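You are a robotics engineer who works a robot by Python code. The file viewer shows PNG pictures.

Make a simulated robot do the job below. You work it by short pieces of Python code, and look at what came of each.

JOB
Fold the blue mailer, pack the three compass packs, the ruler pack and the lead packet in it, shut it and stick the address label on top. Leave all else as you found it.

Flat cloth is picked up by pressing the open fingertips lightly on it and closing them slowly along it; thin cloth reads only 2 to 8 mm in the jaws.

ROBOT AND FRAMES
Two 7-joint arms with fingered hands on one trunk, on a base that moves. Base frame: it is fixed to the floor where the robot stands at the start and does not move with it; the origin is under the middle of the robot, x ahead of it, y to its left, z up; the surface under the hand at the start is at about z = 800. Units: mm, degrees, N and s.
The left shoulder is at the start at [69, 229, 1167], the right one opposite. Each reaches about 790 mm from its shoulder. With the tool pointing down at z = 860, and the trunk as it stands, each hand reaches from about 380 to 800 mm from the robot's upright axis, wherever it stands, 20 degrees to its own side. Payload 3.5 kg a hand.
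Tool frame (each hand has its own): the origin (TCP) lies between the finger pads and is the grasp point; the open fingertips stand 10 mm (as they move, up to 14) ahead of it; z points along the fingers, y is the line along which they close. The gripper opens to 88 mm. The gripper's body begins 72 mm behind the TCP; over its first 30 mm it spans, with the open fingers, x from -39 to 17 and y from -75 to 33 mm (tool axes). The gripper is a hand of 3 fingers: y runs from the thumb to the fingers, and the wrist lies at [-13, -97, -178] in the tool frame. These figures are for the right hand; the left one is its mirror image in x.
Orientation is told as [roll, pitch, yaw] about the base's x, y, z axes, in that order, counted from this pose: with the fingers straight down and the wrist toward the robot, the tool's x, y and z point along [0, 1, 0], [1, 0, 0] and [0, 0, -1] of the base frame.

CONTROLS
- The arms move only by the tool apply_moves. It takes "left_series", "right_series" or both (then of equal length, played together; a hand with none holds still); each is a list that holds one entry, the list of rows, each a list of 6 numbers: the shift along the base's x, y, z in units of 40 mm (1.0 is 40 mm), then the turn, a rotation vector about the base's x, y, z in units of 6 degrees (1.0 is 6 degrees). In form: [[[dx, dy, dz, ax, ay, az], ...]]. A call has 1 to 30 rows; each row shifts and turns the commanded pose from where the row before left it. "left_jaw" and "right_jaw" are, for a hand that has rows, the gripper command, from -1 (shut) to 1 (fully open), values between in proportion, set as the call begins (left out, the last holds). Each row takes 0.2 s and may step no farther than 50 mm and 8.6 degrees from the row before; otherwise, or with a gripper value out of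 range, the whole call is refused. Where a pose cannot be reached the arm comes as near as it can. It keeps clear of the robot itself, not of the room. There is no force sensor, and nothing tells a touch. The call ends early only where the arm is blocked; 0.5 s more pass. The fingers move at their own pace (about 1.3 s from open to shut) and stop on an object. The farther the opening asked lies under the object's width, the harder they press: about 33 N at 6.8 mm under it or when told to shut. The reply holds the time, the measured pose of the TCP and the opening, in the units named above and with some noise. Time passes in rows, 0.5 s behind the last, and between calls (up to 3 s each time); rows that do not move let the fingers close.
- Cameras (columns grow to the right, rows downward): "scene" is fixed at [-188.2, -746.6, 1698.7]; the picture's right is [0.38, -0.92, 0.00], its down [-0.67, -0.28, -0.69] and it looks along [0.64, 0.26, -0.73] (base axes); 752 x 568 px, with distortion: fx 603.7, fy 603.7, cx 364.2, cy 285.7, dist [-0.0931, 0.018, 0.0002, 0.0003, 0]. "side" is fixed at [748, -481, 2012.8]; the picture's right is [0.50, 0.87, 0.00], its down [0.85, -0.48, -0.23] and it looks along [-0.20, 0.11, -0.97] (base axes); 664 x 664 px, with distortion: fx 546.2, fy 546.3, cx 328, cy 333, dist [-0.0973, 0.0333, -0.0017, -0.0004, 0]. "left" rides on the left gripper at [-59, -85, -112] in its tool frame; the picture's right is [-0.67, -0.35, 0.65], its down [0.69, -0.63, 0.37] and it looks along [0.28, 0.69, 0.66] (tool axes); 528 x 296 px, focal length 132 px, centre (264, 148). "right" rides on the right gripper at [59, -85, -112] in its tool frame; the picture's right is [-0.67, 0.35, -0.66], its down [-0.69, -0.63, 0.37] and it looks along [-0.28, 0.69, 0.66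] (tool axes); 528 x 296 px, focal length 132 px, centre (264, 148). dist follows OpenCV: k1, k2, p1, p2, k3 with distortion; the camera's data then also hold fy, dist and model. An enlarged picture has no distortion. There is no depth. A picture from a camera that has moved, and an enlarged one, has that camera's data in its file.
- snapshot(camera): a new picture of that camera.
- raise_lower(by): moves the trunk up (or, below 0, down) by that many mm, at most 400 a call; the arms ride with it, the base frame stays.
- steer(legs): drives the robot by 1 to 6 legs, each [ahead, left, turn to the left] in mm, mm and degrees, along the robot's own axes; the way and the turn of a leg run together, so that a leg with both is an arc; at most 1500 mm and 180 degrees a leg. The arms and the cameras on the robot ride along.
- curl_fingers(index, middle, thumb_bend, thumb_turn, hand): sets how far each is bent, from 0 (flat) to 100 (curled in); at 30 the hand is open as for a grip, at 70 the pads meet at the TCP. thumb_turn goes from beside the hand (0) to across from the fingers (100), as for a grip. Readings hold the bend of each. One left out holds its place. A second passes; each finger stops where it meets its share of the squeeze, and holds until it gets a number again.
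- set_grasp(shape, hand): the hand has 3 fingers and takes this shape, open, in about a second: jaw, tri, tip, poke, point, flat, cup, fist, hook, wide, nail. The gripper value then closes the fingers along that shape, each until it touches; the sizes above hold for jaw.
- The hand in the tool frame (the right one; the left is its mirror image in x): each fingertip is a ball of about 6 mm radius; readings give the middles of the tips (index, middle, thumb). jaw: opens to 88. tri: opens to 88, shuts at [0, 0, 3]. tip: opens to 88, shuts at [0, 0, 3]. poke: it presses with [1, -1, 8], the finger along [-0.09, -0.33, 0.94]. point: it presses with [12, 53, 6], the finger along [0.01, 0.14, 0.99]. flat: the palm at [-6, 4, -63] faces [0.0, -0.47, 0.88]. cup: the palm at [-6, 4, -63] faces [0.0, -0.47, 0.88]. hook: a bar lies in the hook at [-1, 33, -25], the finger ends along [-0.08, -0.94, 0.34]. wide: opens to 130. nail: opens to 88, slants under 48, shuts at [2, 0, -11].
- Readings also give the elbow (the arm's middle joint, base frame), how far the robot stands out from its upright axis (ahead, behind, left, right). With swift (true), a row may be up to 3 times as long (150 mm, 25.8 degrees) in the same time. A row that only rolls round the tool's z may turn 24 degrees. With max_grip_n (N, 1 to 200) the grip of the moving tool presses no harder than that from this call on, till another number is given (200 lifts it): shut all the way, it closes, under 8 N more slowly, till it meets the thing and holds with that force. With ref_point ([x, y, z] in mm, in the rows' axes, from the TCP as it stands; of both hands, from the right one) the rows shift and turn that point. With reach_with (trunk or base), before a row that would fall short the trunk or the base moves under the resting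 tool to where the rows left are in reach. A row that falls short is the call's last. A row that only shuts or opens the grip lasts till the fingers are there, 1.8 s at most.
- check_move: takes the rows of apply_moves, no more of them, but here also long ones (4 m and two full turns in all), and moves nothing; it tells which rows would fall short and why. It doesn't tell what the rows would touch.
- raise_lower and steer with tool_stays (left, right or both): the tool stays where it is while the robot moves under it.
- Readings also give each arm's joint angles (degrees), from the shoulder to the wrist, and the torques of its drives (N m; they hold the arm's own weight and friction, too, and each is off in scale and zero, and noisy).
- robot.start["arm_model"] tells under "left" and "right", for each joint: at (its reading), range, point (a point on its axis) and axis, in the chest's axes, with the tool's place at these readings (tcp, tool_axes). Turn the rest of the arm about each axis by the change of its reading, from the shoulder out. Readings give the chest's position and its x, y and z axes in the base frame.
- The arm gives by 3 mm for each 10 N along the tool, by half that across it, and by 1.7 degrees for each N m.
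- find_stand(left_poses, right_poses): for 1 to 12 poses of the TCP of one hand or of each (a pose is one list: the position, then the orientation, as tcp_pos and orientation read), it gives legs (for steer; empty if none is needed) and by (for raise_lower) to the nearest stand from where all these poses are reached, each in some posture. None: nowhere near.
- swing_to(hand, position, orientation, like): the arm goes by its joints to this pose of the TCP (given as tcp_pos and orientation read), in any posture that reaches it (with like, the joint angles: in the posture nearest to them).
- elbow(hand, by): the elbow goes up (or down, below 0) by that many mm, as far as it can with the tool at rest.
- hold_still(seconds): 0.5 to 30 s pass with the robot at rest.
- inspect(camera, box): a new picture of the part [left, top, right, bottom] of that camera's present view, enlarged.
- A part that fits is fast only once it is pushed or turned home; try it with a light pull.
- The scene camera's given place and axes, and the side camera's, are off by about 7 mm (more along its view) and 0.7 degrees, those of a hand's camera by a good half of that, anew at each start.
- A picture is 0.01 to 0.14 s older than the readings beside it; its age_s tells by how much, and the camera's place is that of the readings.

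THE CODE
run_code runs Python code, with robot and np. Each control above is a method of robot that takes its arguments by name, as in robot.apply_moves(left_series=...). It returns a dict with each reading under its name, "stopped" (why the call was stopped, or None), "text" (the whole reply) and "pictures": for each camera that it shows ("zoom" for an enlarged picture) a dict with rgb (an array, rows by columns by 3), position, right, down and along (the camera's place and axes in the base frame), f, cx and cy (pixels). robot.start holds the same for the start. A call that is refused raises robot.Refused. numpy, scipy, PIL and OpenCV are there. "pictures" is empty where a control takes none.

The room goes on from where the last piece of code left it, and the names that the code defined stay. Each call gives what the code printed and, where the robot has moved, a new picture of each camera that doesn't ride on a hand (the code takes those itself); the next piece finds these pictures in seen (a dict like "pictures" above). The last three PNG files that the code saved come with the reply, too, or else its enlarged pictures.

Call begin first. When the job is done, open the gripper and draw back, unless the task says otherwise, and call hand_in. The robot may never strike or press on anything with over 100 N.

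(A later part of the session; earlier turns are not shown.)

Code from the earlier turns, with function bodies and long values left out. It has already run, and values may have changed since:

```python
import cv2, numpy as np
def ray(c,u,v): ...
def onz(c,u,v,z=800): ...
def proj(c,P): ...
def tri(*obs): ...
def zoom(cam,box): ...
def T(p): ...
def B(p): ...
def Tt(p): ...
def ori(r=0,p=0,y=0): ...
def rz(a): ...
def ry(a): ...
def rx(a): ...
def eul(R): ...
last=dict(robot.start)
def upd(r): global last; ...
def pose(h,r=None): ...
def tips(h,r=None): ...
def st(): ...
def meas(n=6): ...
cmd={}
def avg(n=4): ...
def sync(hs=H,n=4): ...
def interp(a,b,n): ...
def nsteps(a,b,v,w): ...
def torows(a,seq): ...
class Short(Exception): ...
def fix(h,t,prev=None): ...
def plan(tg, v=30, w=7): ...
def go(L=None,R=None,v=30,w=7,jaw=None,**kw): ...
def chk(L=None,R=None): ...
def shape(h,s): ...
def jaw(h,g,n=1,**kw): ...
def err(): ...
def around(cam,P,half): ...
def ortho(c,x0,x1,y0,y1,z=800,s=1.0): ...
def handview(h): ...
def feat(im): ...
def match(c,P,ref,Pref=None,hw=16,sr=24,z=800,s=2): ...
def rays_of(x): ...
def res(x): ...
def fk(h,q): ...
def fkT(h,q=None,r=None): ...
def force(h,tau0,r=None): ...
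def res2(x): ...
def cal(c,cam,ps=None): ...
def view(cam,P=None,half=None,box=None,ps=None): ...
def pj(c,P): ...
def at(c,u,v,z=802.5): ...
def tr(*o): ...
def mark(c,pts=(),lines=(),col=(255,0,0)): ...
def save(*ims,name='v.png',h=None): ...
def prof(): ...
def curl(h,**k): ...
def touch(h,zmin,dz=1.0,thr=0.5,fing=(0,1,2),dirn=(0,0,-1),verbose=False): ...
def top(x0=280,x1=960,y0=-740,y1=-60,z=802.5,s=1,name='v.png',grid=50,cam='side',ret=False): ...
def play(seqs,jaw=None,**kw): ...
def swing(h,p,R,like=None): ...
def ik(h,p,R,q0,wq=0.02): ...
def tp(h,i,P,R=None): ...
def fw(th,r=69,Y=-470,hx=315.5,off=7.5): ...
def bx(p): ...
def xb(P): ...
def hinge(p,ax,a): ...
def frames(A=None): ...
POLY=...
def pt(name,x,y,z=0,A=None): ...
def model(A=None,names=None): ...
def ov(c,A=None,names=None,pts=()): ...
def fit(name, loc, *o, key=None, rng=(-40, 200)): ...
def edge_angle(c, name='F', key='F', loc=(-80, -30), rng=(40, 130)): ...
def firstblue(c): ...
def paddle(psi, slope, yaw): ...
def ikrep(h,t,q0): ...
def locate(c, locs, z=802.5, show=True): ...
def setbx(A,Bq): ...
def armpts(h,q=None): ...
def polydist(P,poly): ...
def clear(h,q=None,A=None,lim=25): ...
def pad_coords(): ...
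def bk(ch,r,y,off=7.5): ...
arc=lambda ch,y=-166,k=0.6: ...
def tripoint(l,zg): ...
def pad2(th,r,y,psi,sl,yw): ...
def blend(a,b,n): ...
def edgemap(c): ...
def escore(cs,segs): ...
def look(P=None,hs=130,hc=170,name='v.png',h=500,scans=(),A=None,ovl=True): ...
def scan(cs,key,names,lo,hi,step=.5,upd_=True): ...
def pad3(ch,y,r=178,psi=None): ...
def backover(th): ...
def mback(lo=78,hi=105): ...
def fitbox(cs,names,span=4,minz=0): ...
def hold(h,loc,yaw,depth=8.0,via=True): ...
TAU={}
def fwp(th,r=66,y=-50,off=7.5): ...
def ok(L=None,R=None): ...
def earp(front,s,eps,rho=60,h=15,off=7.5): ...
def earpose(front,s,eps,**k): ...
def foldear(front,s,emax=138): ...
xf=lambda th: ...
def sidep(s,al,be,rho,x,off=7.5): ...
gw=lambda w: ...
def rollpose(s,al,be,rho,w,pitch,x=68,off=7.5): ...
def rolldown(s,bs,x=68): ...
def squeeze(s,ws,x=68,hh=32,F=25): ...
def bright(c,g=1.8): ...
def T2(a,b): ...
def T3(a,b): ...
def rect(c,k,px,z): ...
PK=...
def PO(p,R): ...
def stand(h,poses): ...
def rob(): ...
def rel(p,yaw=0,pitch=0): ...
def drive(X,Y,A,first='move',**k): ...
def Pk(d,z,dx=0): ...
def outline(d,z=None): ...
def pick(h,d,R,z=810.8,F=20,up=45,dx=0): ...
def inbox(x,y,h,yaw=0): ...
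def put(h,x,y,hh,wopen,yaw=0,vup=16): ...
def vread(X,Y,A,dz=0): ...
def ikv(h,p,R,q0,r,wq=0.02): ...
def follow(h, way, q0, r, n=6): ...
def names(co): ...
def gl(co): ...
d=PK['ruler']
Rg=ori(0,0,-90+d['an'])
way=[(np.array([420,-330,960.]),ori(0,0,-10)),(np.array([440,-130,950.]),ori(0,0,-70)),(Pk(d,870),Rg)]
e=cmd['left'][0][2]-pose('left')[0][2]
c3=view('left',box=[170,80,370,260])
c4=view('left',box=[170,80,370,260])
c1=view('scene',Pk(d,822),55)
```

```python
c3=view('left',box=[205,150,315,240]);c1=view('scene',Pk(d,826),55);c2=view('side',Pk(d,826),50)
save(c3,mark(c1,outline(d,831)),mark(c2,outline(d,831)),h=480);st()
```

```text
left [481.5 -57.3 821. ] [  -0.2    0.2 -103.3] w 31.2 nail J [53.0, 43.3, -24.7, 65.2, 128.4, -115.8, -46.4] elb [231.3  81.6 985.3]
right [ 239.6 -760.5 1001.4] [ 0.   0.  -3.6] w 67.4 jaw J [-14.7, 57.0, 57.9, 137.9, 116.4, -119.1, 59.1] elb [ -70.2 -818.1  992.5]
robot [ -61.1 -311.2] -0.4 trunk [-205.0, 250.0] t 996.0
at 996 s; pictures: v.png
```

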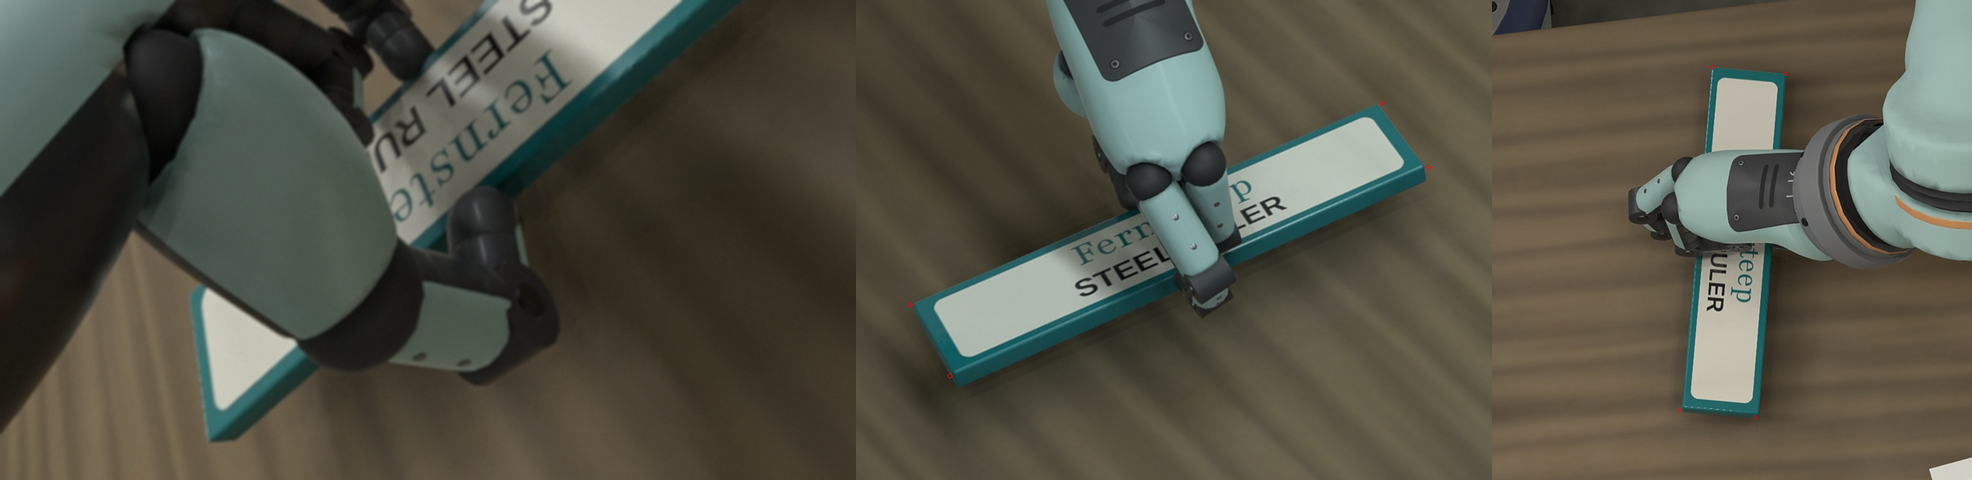

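```python
way=[(Pk(d,860,2),Rg),(np.array([450,-110,900.]),ori(0,0,-60)),(np.array([450,-200,915.]),ori(0,0,-15)),(np.array([465,-300,915.]),ori(0,0,0)),inbox(82,0,110)]
if ok(way):
    go(way,v=16,w=5);st();clear('left')
    c2,c1=look(ovl=False,hs=100,hc=120)
```

```text
left [ 477.9 -399.9  913.5] [0.  0.1 1. ] w 30.4 nail J [76.4, 9.6, -51.7, 83.6, 66.4, -120.6, 111.7] elb [ 293.6 -121.5 1018.7]
right [ 238.8 -761.5 1000.2] [ 0.   0.  -3.6] w 67.4 jaw J [-14.7, 57.1, 57.8, 138.1, 116.2, -119.1, 59.3] elb [ -69.8 -816.9  990.3]
robot [ -61.1 -311.2] -0.4 trunk [-205.0, 250.0] t 1004.6
left clear []
at 1005 s; pictures: scene, side, v.png
```

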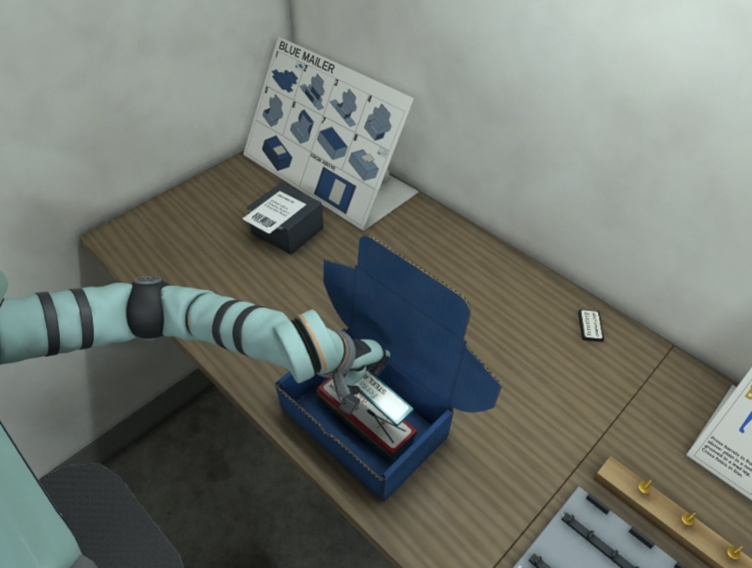

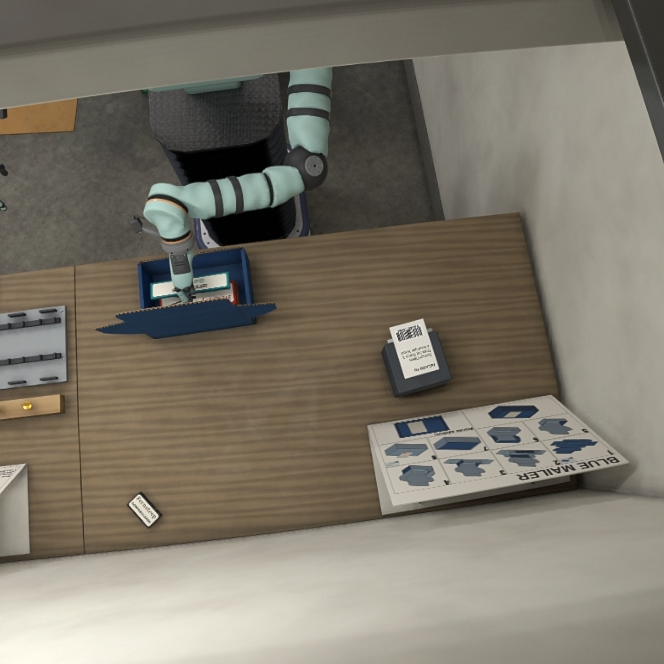

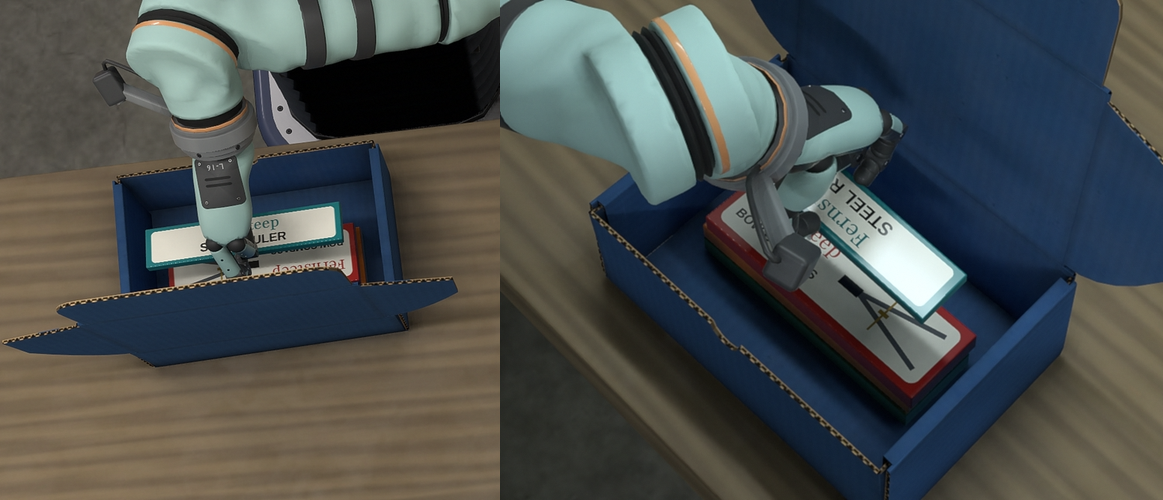

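```python
s2=c2['rgb'].shape[0]/500;s1=c1['rgb'].shape[0]/500
a1=xb(tr((c2,145*s2,229*s2),(c1,(922-500)*s1,318*s1))[0]);a2=xb(tr((c2,147*s2,267*s2),(c1,(966-500)*s1,275*s1))[0]);print(a1,a2,xb(pose('left')[0]))
for hh in (112,124,136):
  print(hh,[xb(at(c2,u*s2,v*s2,800.5+hh)).round() for u,v in ((339,202),(341,243))])
go([inbox(84,0,55)],v=12)
c3=view('left',box=[170,80,370,260]);c1=view('scene',bx([84,0,50]),80);save(c3,c1,h=500)
```

```text
[ 60.6 -83.5 115.5] [ 95.8 -83.9 117.5] [ 80.8   0.9 112. ]
112 [array([ 60.,  84., 111.]), array([ 97.,  82., 111.])]
124 [array([ 64.,  86., 123.]), array([102.,  84., 123.])]
136 [array([ 69.,  88., 135.]), array([106.,  85., 135.])]
at 1006 s; pictures: scene, side, v.png
```

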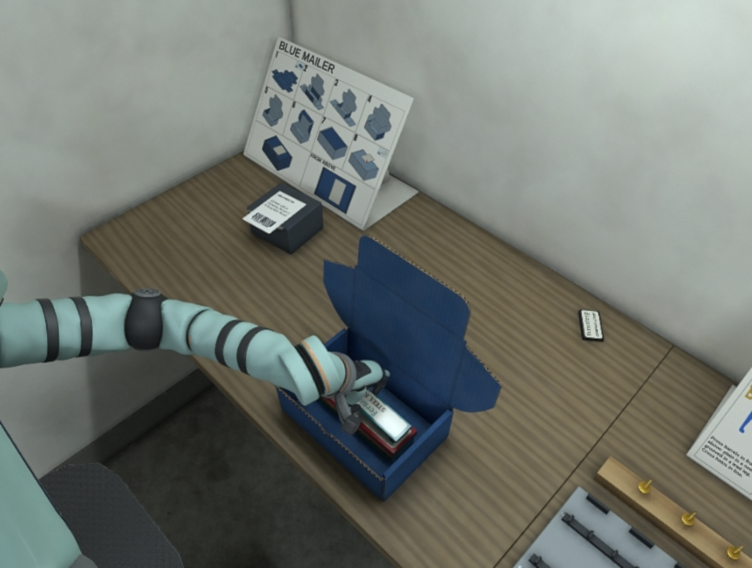

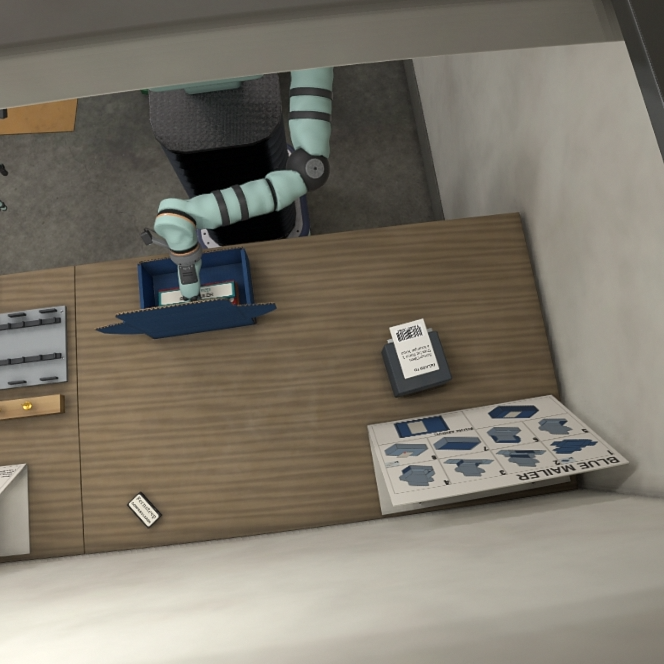

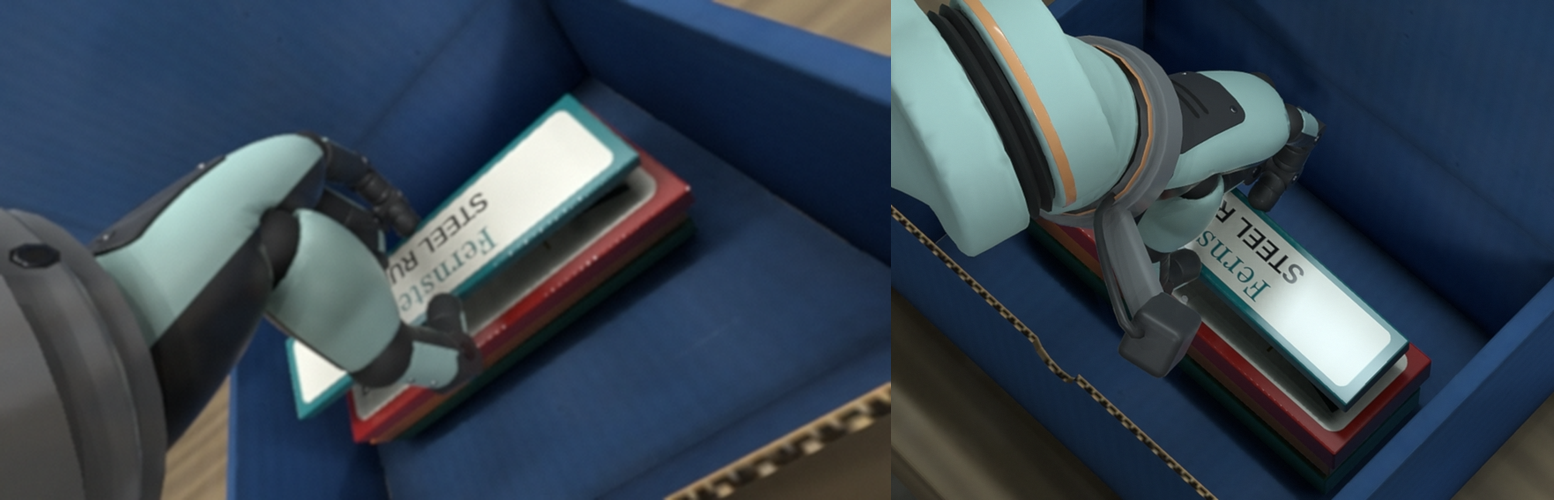

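```python
e=xb(pose('left')[0])-[84,0,55];print(e)
go([inbox(85.5,0,37.5-np.clip(e[2],-2,2)*.6)],v=3);print(xb(pose('left')[0]))
jaw('left',gw(46),n=5);print(last['left_grip_width'])
go([inbox(85,0,60)],v=6);go([inbox(74,0,135)],v=16)
c2,c1=look(ovl=False,hs=100,hc=120);st()
```

```text
[-0.9  0.8 -0.3]
[84.6 -0.2 39.5]
45.9
left [ 469.8 -403.5  936.6] [-0.3  0.2  1. ] w 45.9 nail J [77.2, 9.0, -49.0, 86.1, 70.1, -127.2, 114.7] elb [ 296.8 -125.2 1021.2]
right [ 238.6 -761.5 1000.2] [ 0.1  0.  -3.6] w 67.4 jaw J [-14.7, 57.1, 57.9, 138.1, 116.3, -119.1, 59.3] elb [ -69.8 -816.9  990.3]
robot [ -61.1 -311.2] -0.4 trunk [-205.0, 250.0] t 1012.0
at 1012 s; pictures: scene, side, v.png
```

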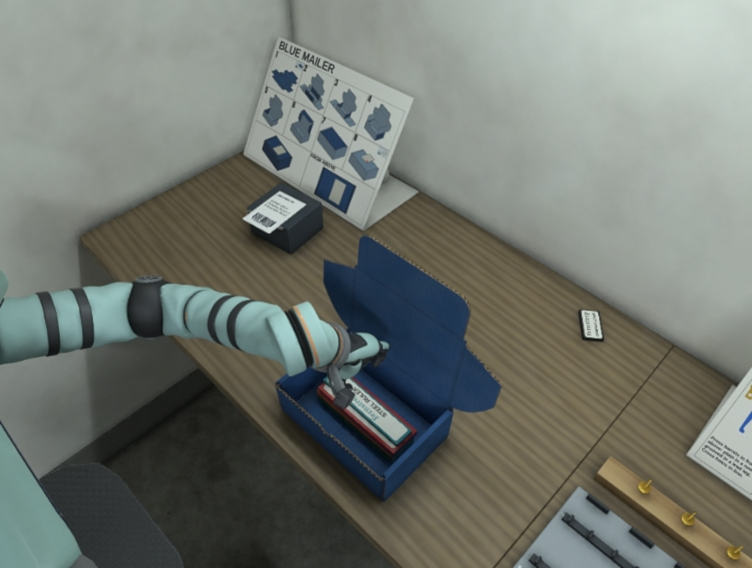

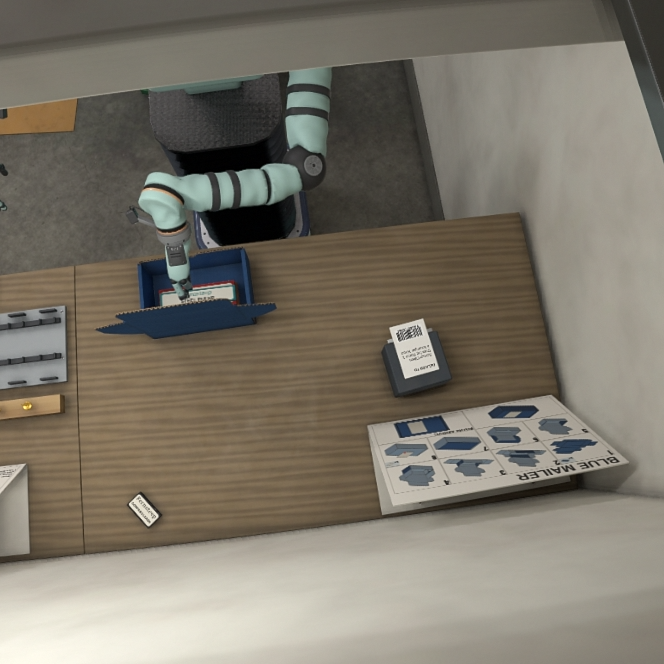

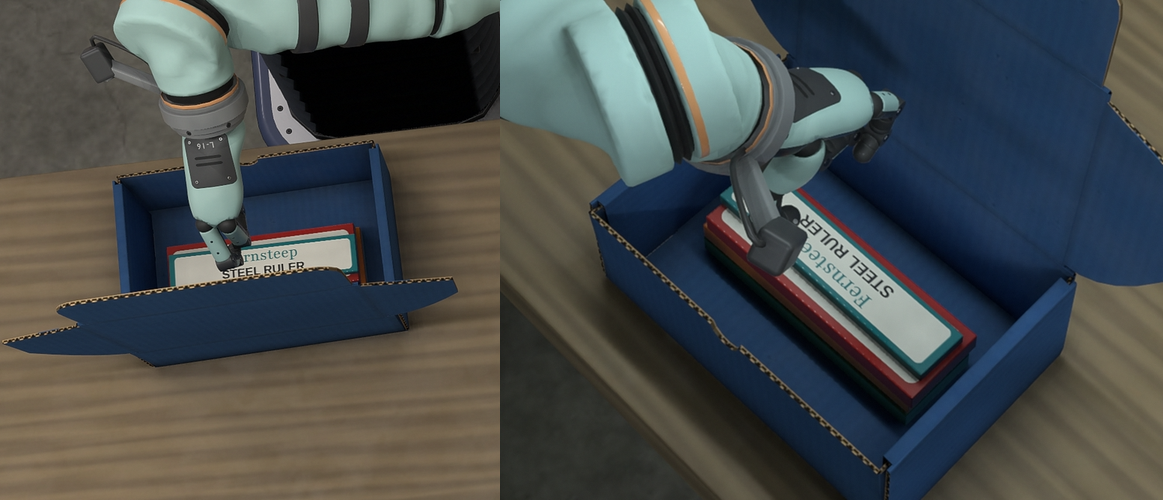

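```python
Lw=[(np.array([410,-380,975.]),ori(0,0,0)),(np.array([340,-70,1000.]),ori(0,0,-20))]
if ok(Lw):
    go(Lw,v=35)
    drive(-61,-560,35);st()
    d=PK['lead'];Rg=ori(0,0,d['an'])
    r=vread(110,-560,35);p0=cmd['right'][0]+[171,0,0]
    follow('right',[(p0,cmd['right'][1]),(np.array([780,-660,960.]),Rg),(Pk(d,880),Rg),(Pk(d,810),Rg)],last['right_joint angles'],r)
    c1=view('scene',Pk(d,808),30);c2=view('side',Pk(d,808),28);save(mark(c1,outline(d,808.5)),mark(c2,outline(d,808.5)),h=450)
```

```text
robot [ -61.4 -555.3] 35.5
left [ 123.2 -127.3 1000. ] [ 0.1  0.  15.8] w 46.2 nail J [33.5, 60.3, 3.1, 140.7, 109.9, -123.8, 79.3] elb [-184.4  -48.8 1004.3]
right [ 444.4 -746.6 1000.5] [-0.1 -0.1 32.1] w 67.4 jaw J [-14.5, 56.9, 57.5, 137.8, 116.0, -119.1, 59.0] elb [ 223.7 -974.   988.7]
robot [ -61.4 -555.3] 35.5 trunk [-206.0, 249.0] t 1019.8
  e0.0 [  24.   56.   20.  103.   92. -111.   39.] elb [ 520. -869.  975.] wr [ 738. -709. 1094.]
  e0.1 [ 58.  43.   4.  47.  65. -81.   4.] elb [ 588. -719. 1015.] wr [ 885. -614. 1014.]
  e0.0 [ 56.  40.   3.  37.  62. -68.  -6.] elb [ 582. -708. 1001.] wr [ 886. -614.  944.]
at 1020 s; pictures: scene, side, v.png
```

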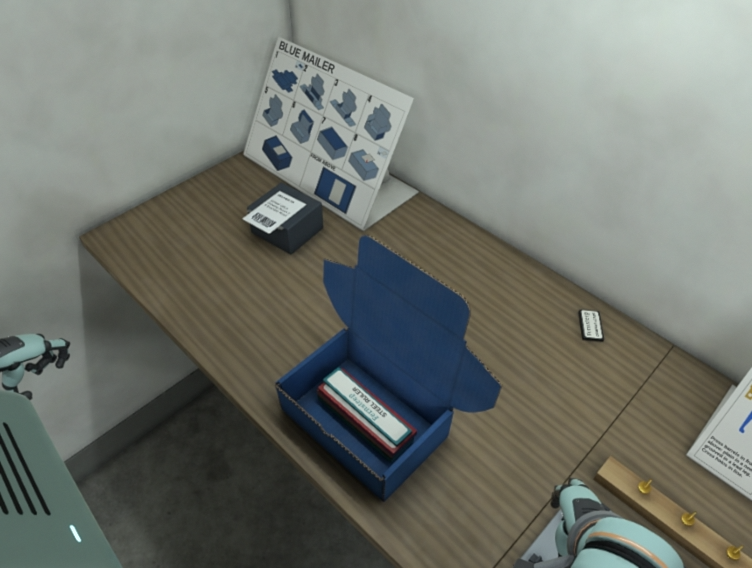

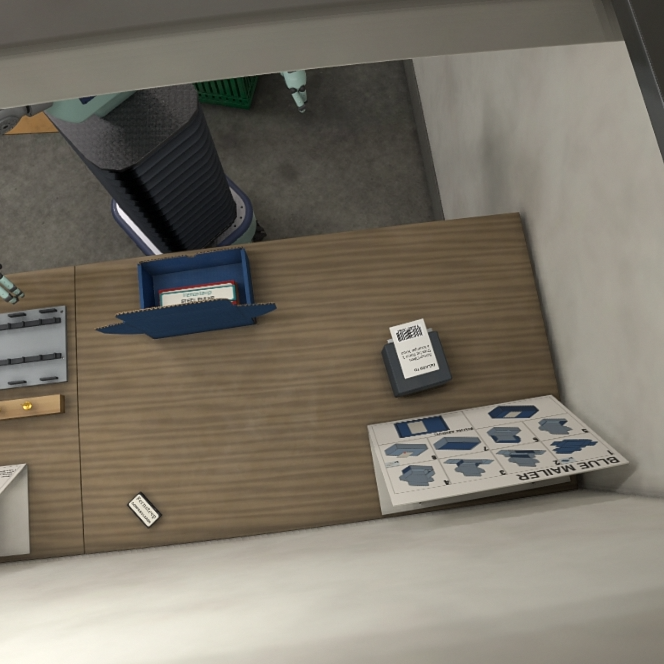

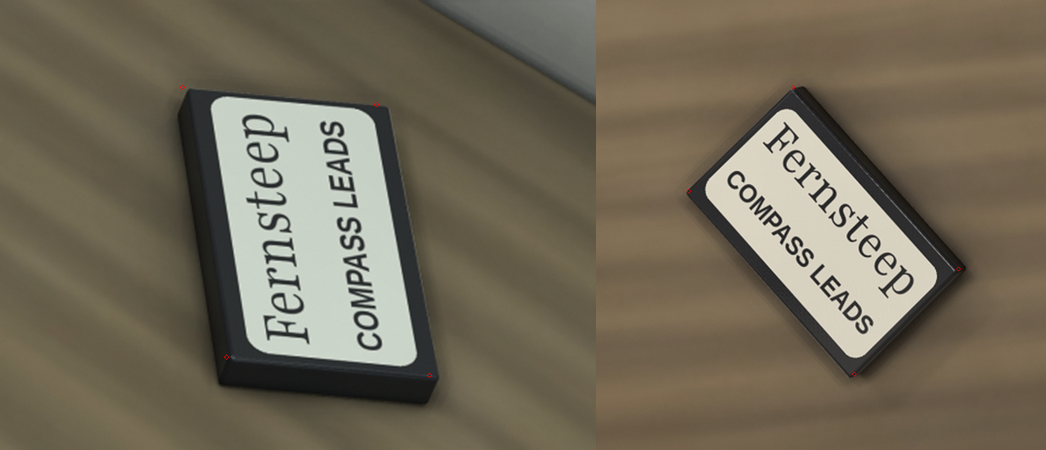

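```python
cs=cal(seen['side'],'side')
for zz in (0,200): print([at(cs,u,v,zz).round() for u,v in ((250,108),(200,101),(256,80))])
drive(106,-558,35.5)
jaw('right',gw(82),n=2)
way=[(np.array([780,-660,960.]),Rg),(Pk(d,850),Rg)]
if ok(None,way):
    go(None,way,v=25);st();clear('right',lim=60)
    c3=view('right',box=[150,90,350,270]);c2=view('side',Pk(d,830),45);c1=view('scene',Pk(d,830),45)
    save(mark(c3,outline(d,808.5)),mark(c2,outline(d,808.5)),c1,h=450)
```

```text
[array([-615., -292.,    0.]), array([-682., -503.,    0.]), array([-753., -253.,    0.])]
[array([-468., -279.,  200.]), array([-528., -469.,  200.]), array([-592., -244.,  200.])]
robot [ 105.6 -563.2] 35.7
left [ 287.1 -127.9 1000.3] [ 0.1 -0.1 15.8] w 46.2 nail J [33.3, 60.5, 3.3, 141.1, 110.1, -123.7, 79.5] elb [ -18.1  -48.9 1001.9]
right [ 927.8 -565.4  852.9] [ 0.1 -0.2 38.4] w 82.6 jaw J [55.5, 42.9, 5.8, 44.5, 64.1, -76.9, 0.0] elb [ 584.8 -712.7 1005.1]
robot [ 105.6 -563.2] 35.7 trunk [-206.0, 249.0] t 1027.7
right clear []
at 1028 s; pictures: scene, side, v.png
```

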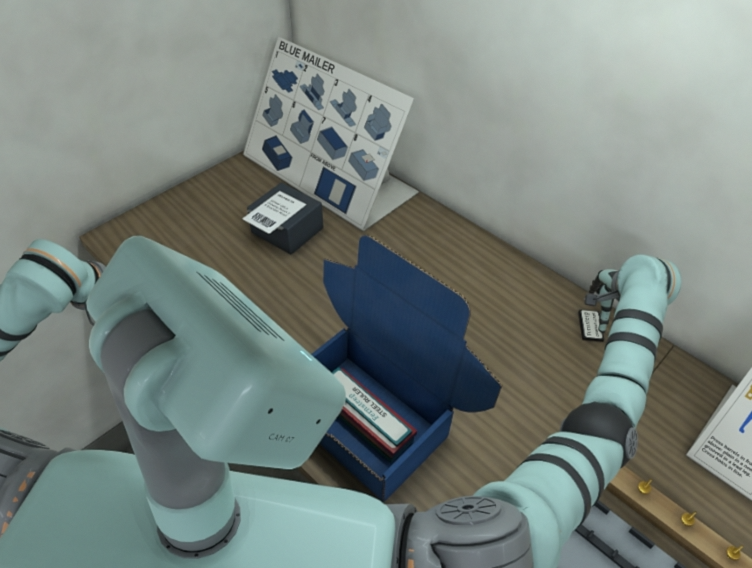

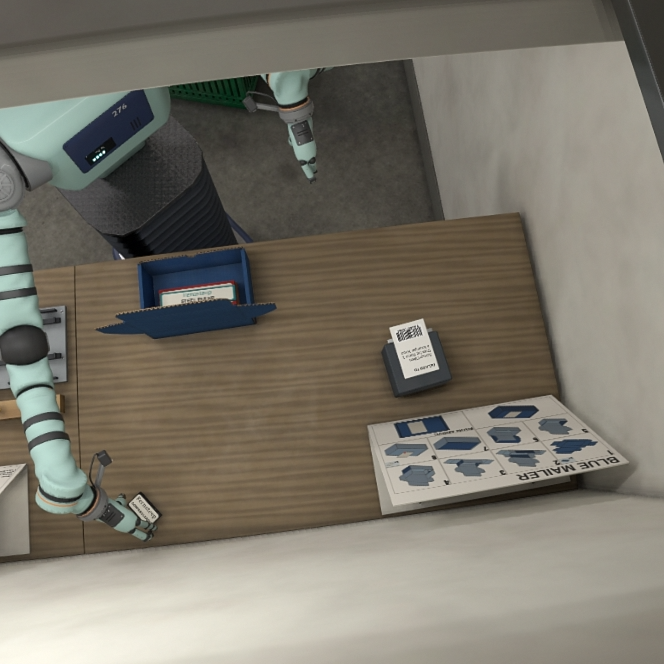

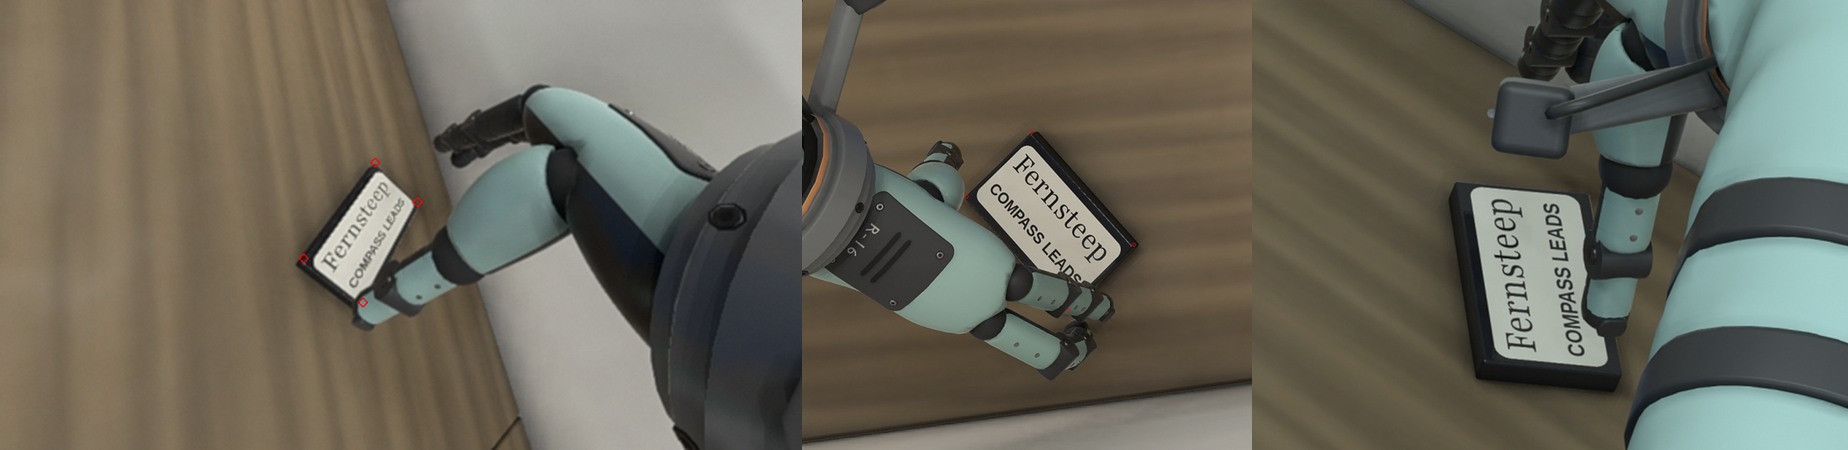

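```python
pick('right',d,Rg,z=809.6,F=12,up=30)
c3=view('right',box=[150,90,350,270]);c1=view('scene',Pk(d,830),45)
save(c3,c1,h=450);st()
```

```text
tips z [804.9 806.8 805.8]
width 68.8 [[5.4, 41.4, 3.7], [-9.4, 41.0, 2.3], [1.3, -35.5, 2.8]]
width 66.7
left [ 287.2 -128.3  999.9] [ 0.1 -0.1 15.8] w 46.2 nail J [33.3, 60.4, 3.3, 141.0, 110.0, -123.7, 79.5] elb [ -18.1  -48.9 1001.9]
right [ 928.1 -565.7  840.7] [-0.  -0.3 38.3] w 66.7 jaw J [55.1, 42.2, 5.7, 43.4, 63.5, -74.8, -1.3] elb [ 580.4 -713.6  999.4]
robot [ 105.6 -563.2] 35.7 trunk [-206.0, 249.0] t 1033.9
at 1034 s; pictures: scene, side, v.png
```

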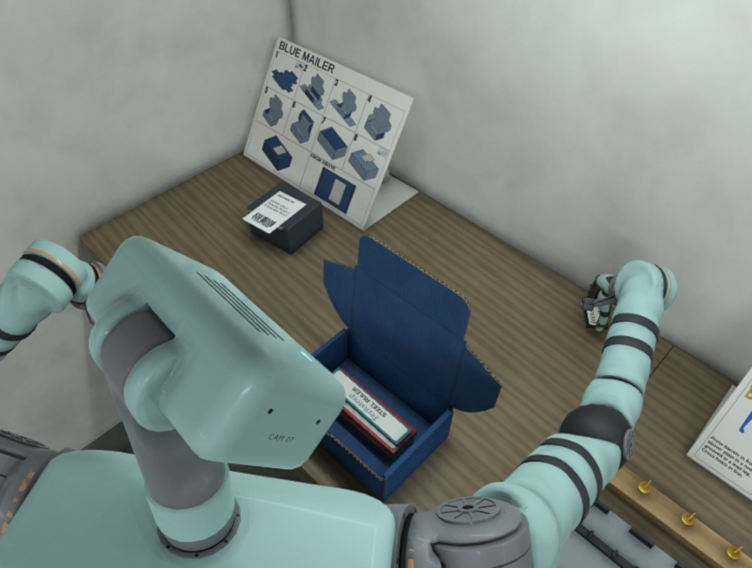

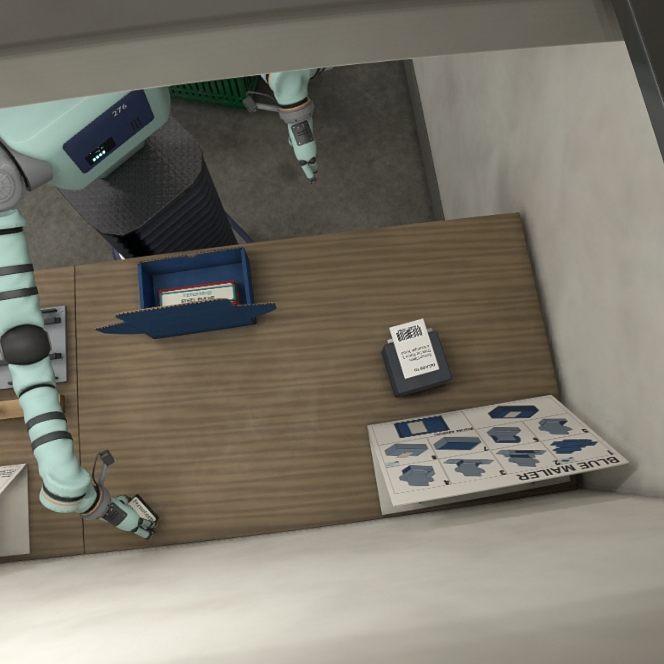

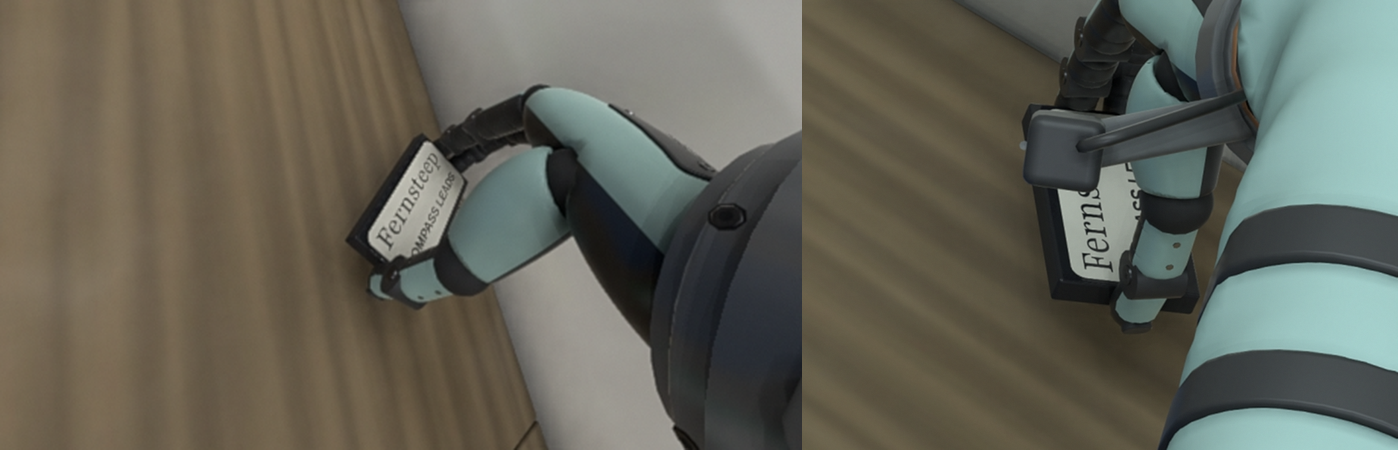

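```python
way=[(np.array([860,-620,900.]),Rg),(np.array([760,-680,950.]),Rg),(np.array([620,-740,975.]),ori(0,0,38))]
if ok(None,way):
    go(None,way,v=22);print(last['right_grip_width'])
    drive(-61,-540,20,first='move');st()
    way=[(np.array([440,-620,950.]),ori(0,0,55)),(np.array([450,-480,930.]),ori(0,0,85)),inbox(84,0,110,90),inbox(84,0,55,90)]
    follow('right',[cmd['right']]+way,last['right_joint angles'],last);ok(None,way)
save(view('right',box=[150,90,350,270]),h=300)
```

```text
66.7
robot [ -65.1 -533.5] 19.5
left [ 232.9 -171.5 1001.1] [ 0.1  0.  -0.2] w 46.2 nail J [33.7, 60.5, 3.2, 140.8, 110.2, -123.8, 79.5] elb [ -40.5   -8.8 1003.6]
right [ 383.7 -852.7  975.8] [-0.1 -0.1 21.9] w 68.0 jaw J [-12.8, 54.1, 52.4, 135.3, 111.8, -114.9, 48.6] elb [   99.1 -1005.4   971.5]
robot [ -65.1 -533.5] 19.5 trunk [-205.0, 250.0] t 1041.3
  e0.0 [  30.   52.    1.  127.  101. -112.   45.] elb [ 275. -906.  959.] wr [ 414. -680. 1084.]
  e0.0 [  49.   33.  -15.  106.  102. -113.   20.] elb [ 329. -780.  947.] wr [ 457. -545. 1064.]
  e0.0 [  58.   21.  -18.   86.   95. -109.    6.] elb [ 340. -700.  959.] wr [ 495. -464. 1045.]
  e0.0 [  53.   19.  -18.   83.   88. -103.   -2.] elb [ 320. -701.  933.] wr [ 495. -464.  990.]
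at 1041 s; pictures: scene, side, v.png
```

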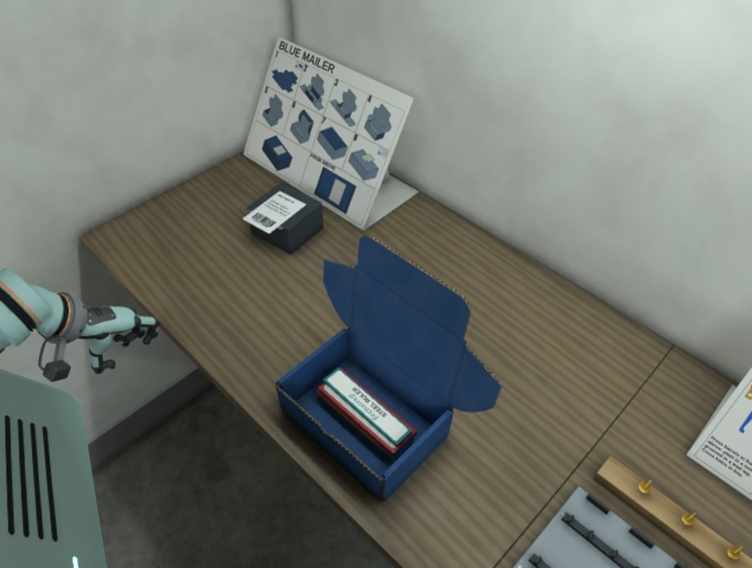

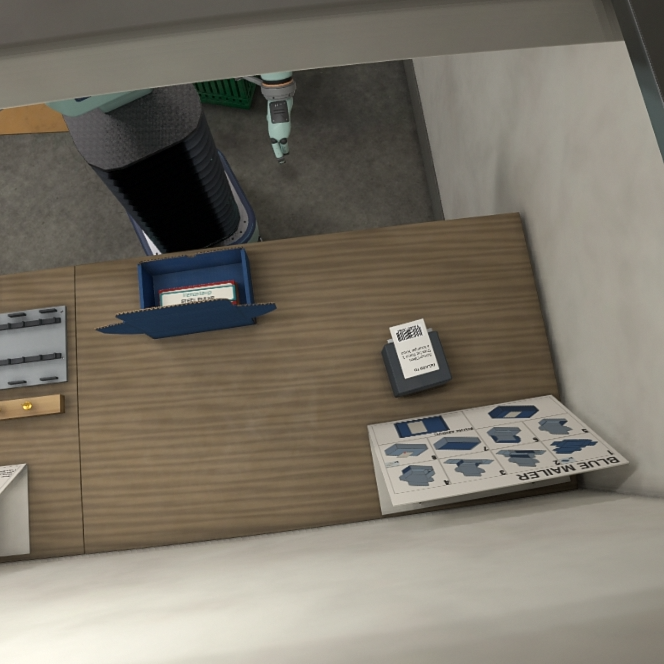

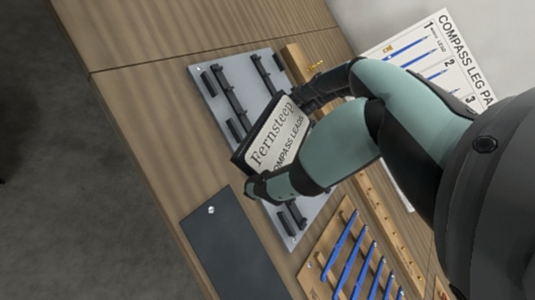

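```python
go(None,way[:3],v=22,w=6);print(last['right_grip_width'])
go(None,[inbox(84,-3,68,90)],v=12);clear('right',lim=20);print(xb(pose('right')[0]))
c3=view('right',box=[150,90,350,270]);c1=view('scene',bx([84,0,50]),80);save(c3,c1,h=500)
```

```text
66.5
right clear []
[86.2  0.1 68.8]
at 1048 s; pictures: scene, side, v.png
```

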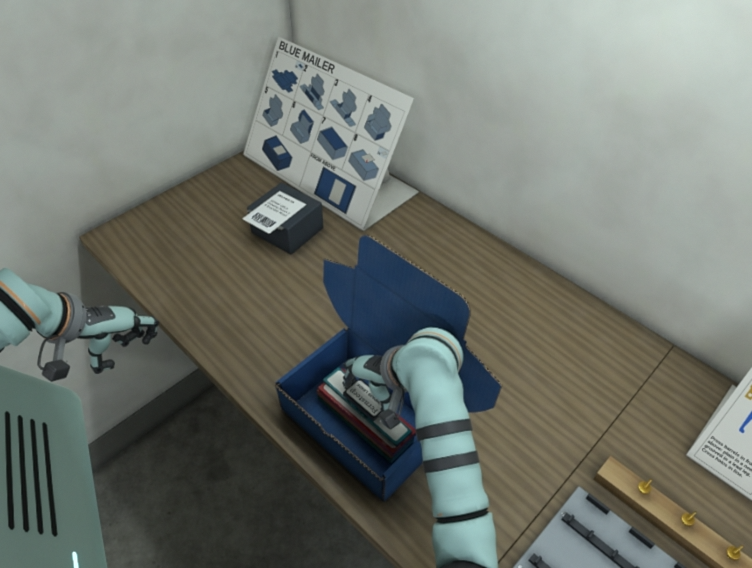

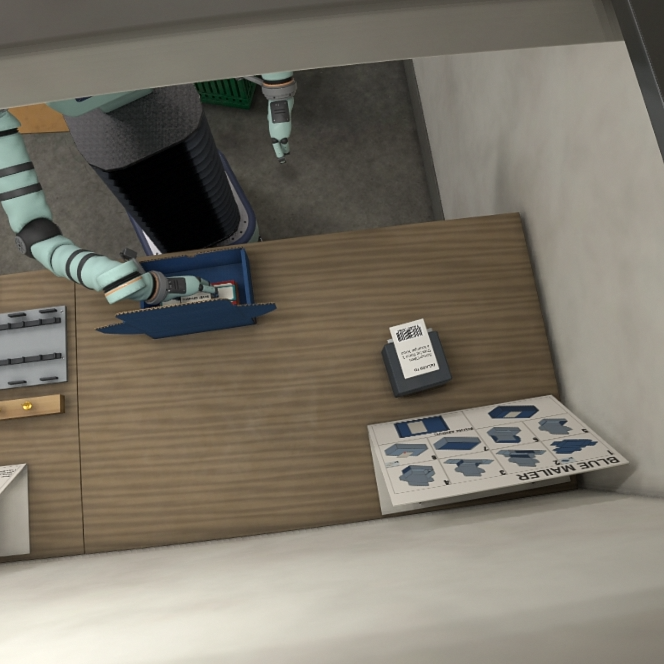

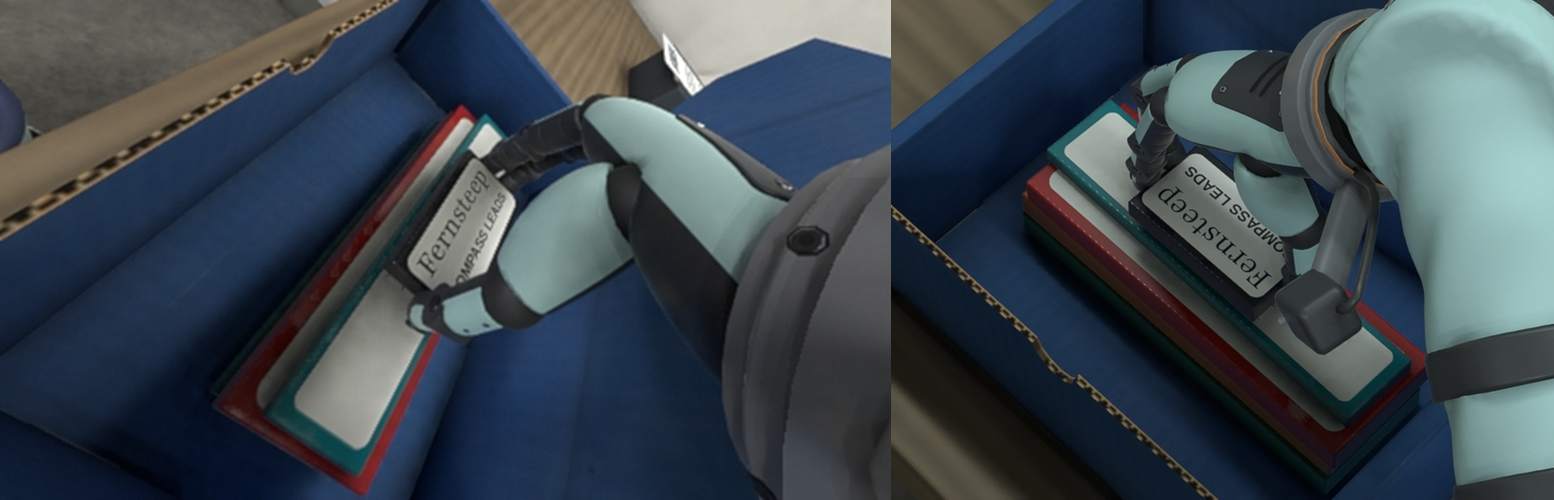

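```python
go(None,[inbox(81.5,-4,55.3,90)],v=3);print(xb(pose('right')[0]),last['right_grip_width'])
jaw('right',gw(82),n=3);print(last['right_grip_width'])
go(None,[inbox(81.5,-4,75,90)],v=6);go(None,[inbox(70,-10,130,90),(np.array([420,-620,960.]),ori(0,0,55))],v=22)
c2,c1=look(ovl=False,hs=100,hc=120);st()
```

```text
[82.9 -2.6 58.2] 66.7
82.5
left [ 233.4 -169.5 1000.6] [ 0.1 -0.1 -0.1] w 46.2 nail J [33.9, 60.9, 3.4, 140.9, 110.6, -123.7, 79.8] elb [ -40.    -8.1 1003.7]
right [ 420.8 -618.5  960.6] [ 0.3  0.  55.2] w 80.0 jaw J [30.3, 57.1, -0.3, 131.9, 103.8, -108.8, 49.3] elb [ 277.8 -923.9  981.9]
robot [ -65.1 -533.5] 19.5 trunk [-205.0, 250.0] t 1055.5
at 1055 s; pictures: scene, side, v.png
```

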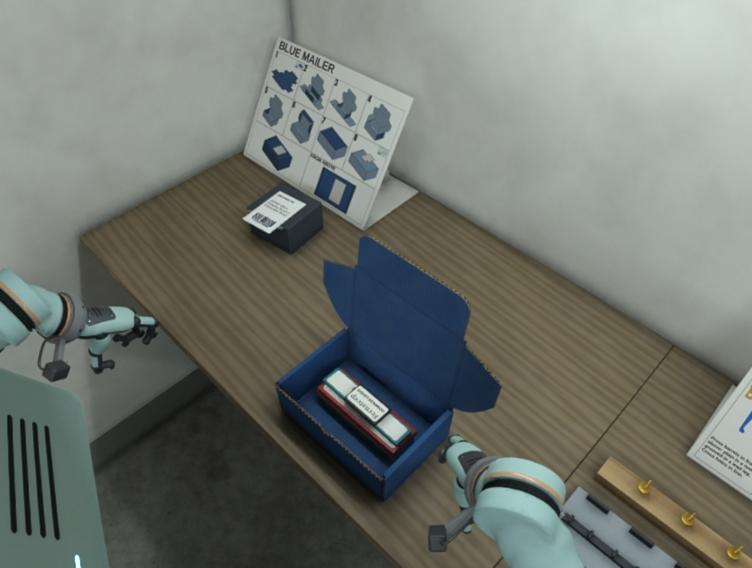

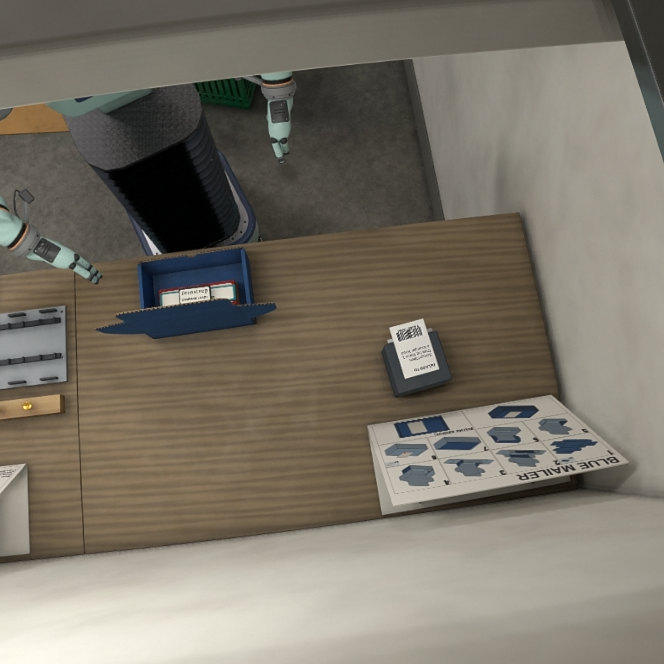

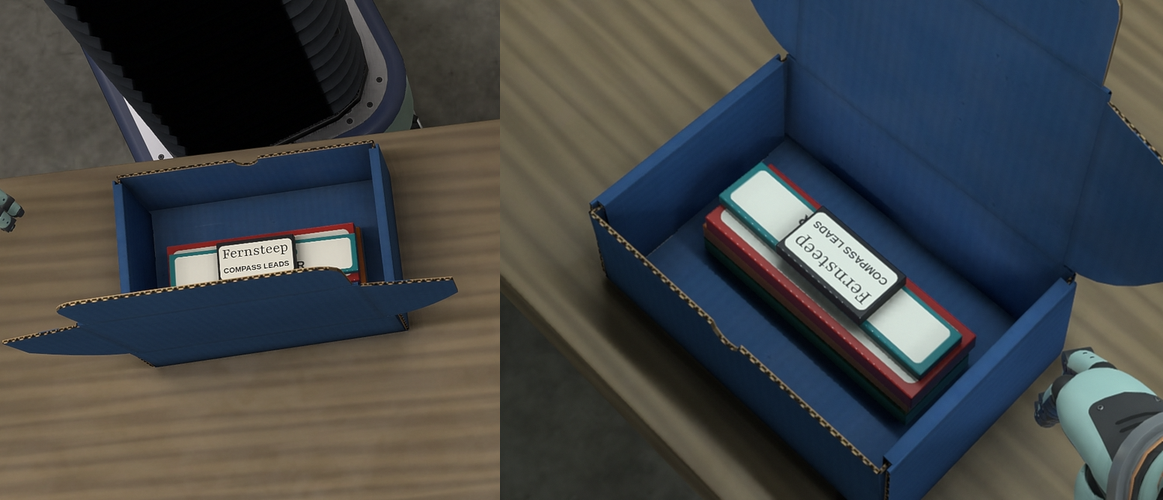

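```python
print({k:np.round(v,1).tolist() for k,v in POLY.items() if k in('Bk','lid','dL','dR','tk','F','iL')})
c1=view('scene',box=[240,85,400,205]);c2=view('side',box=[365,385,635,520])
save(c1,name='a.png');save(c2,name='b.png')
c2,c1=look(bx([120,0,150]),hs=130,hc=170,h=600)
```

```text
{'F': [[0, -115], [0, 115], [-80, 115], [-80, -115]], 'Bk': [[153.5, -115.0], [153.5, 115.0], [234.0, 115.0], [234.0, -115.0]], 'lid': [[234.0, -107.5], [234.0, 107.5], [384.5, 107.5], [384.5, -107.5]], 'tk': [[384.5, -103.0], [384.5, 103.0], [441.5, 103.0], [457.5, 87.0], [457.5, -87.0], [441.5, -103.0]], 'iL': [[2.0, 205.5], [5.0, 283.0], [148.5, 283.0], [151.5, 205.5]], 'dL': [[236.5, 107.5], [243.5, 130.0], [263.5, 153.0], [299.5, 178.0], [351.5, 178.0], [377.5, 107.5]], 'dR': [[236.5, -107.5], [243.5, -130.0], [263.5, -153.0], [299.5, -178.0], [351.5, -178.0], [377.5, -107.5]]}
at 1055 s; pictures: a.png, b.png, v.png
```

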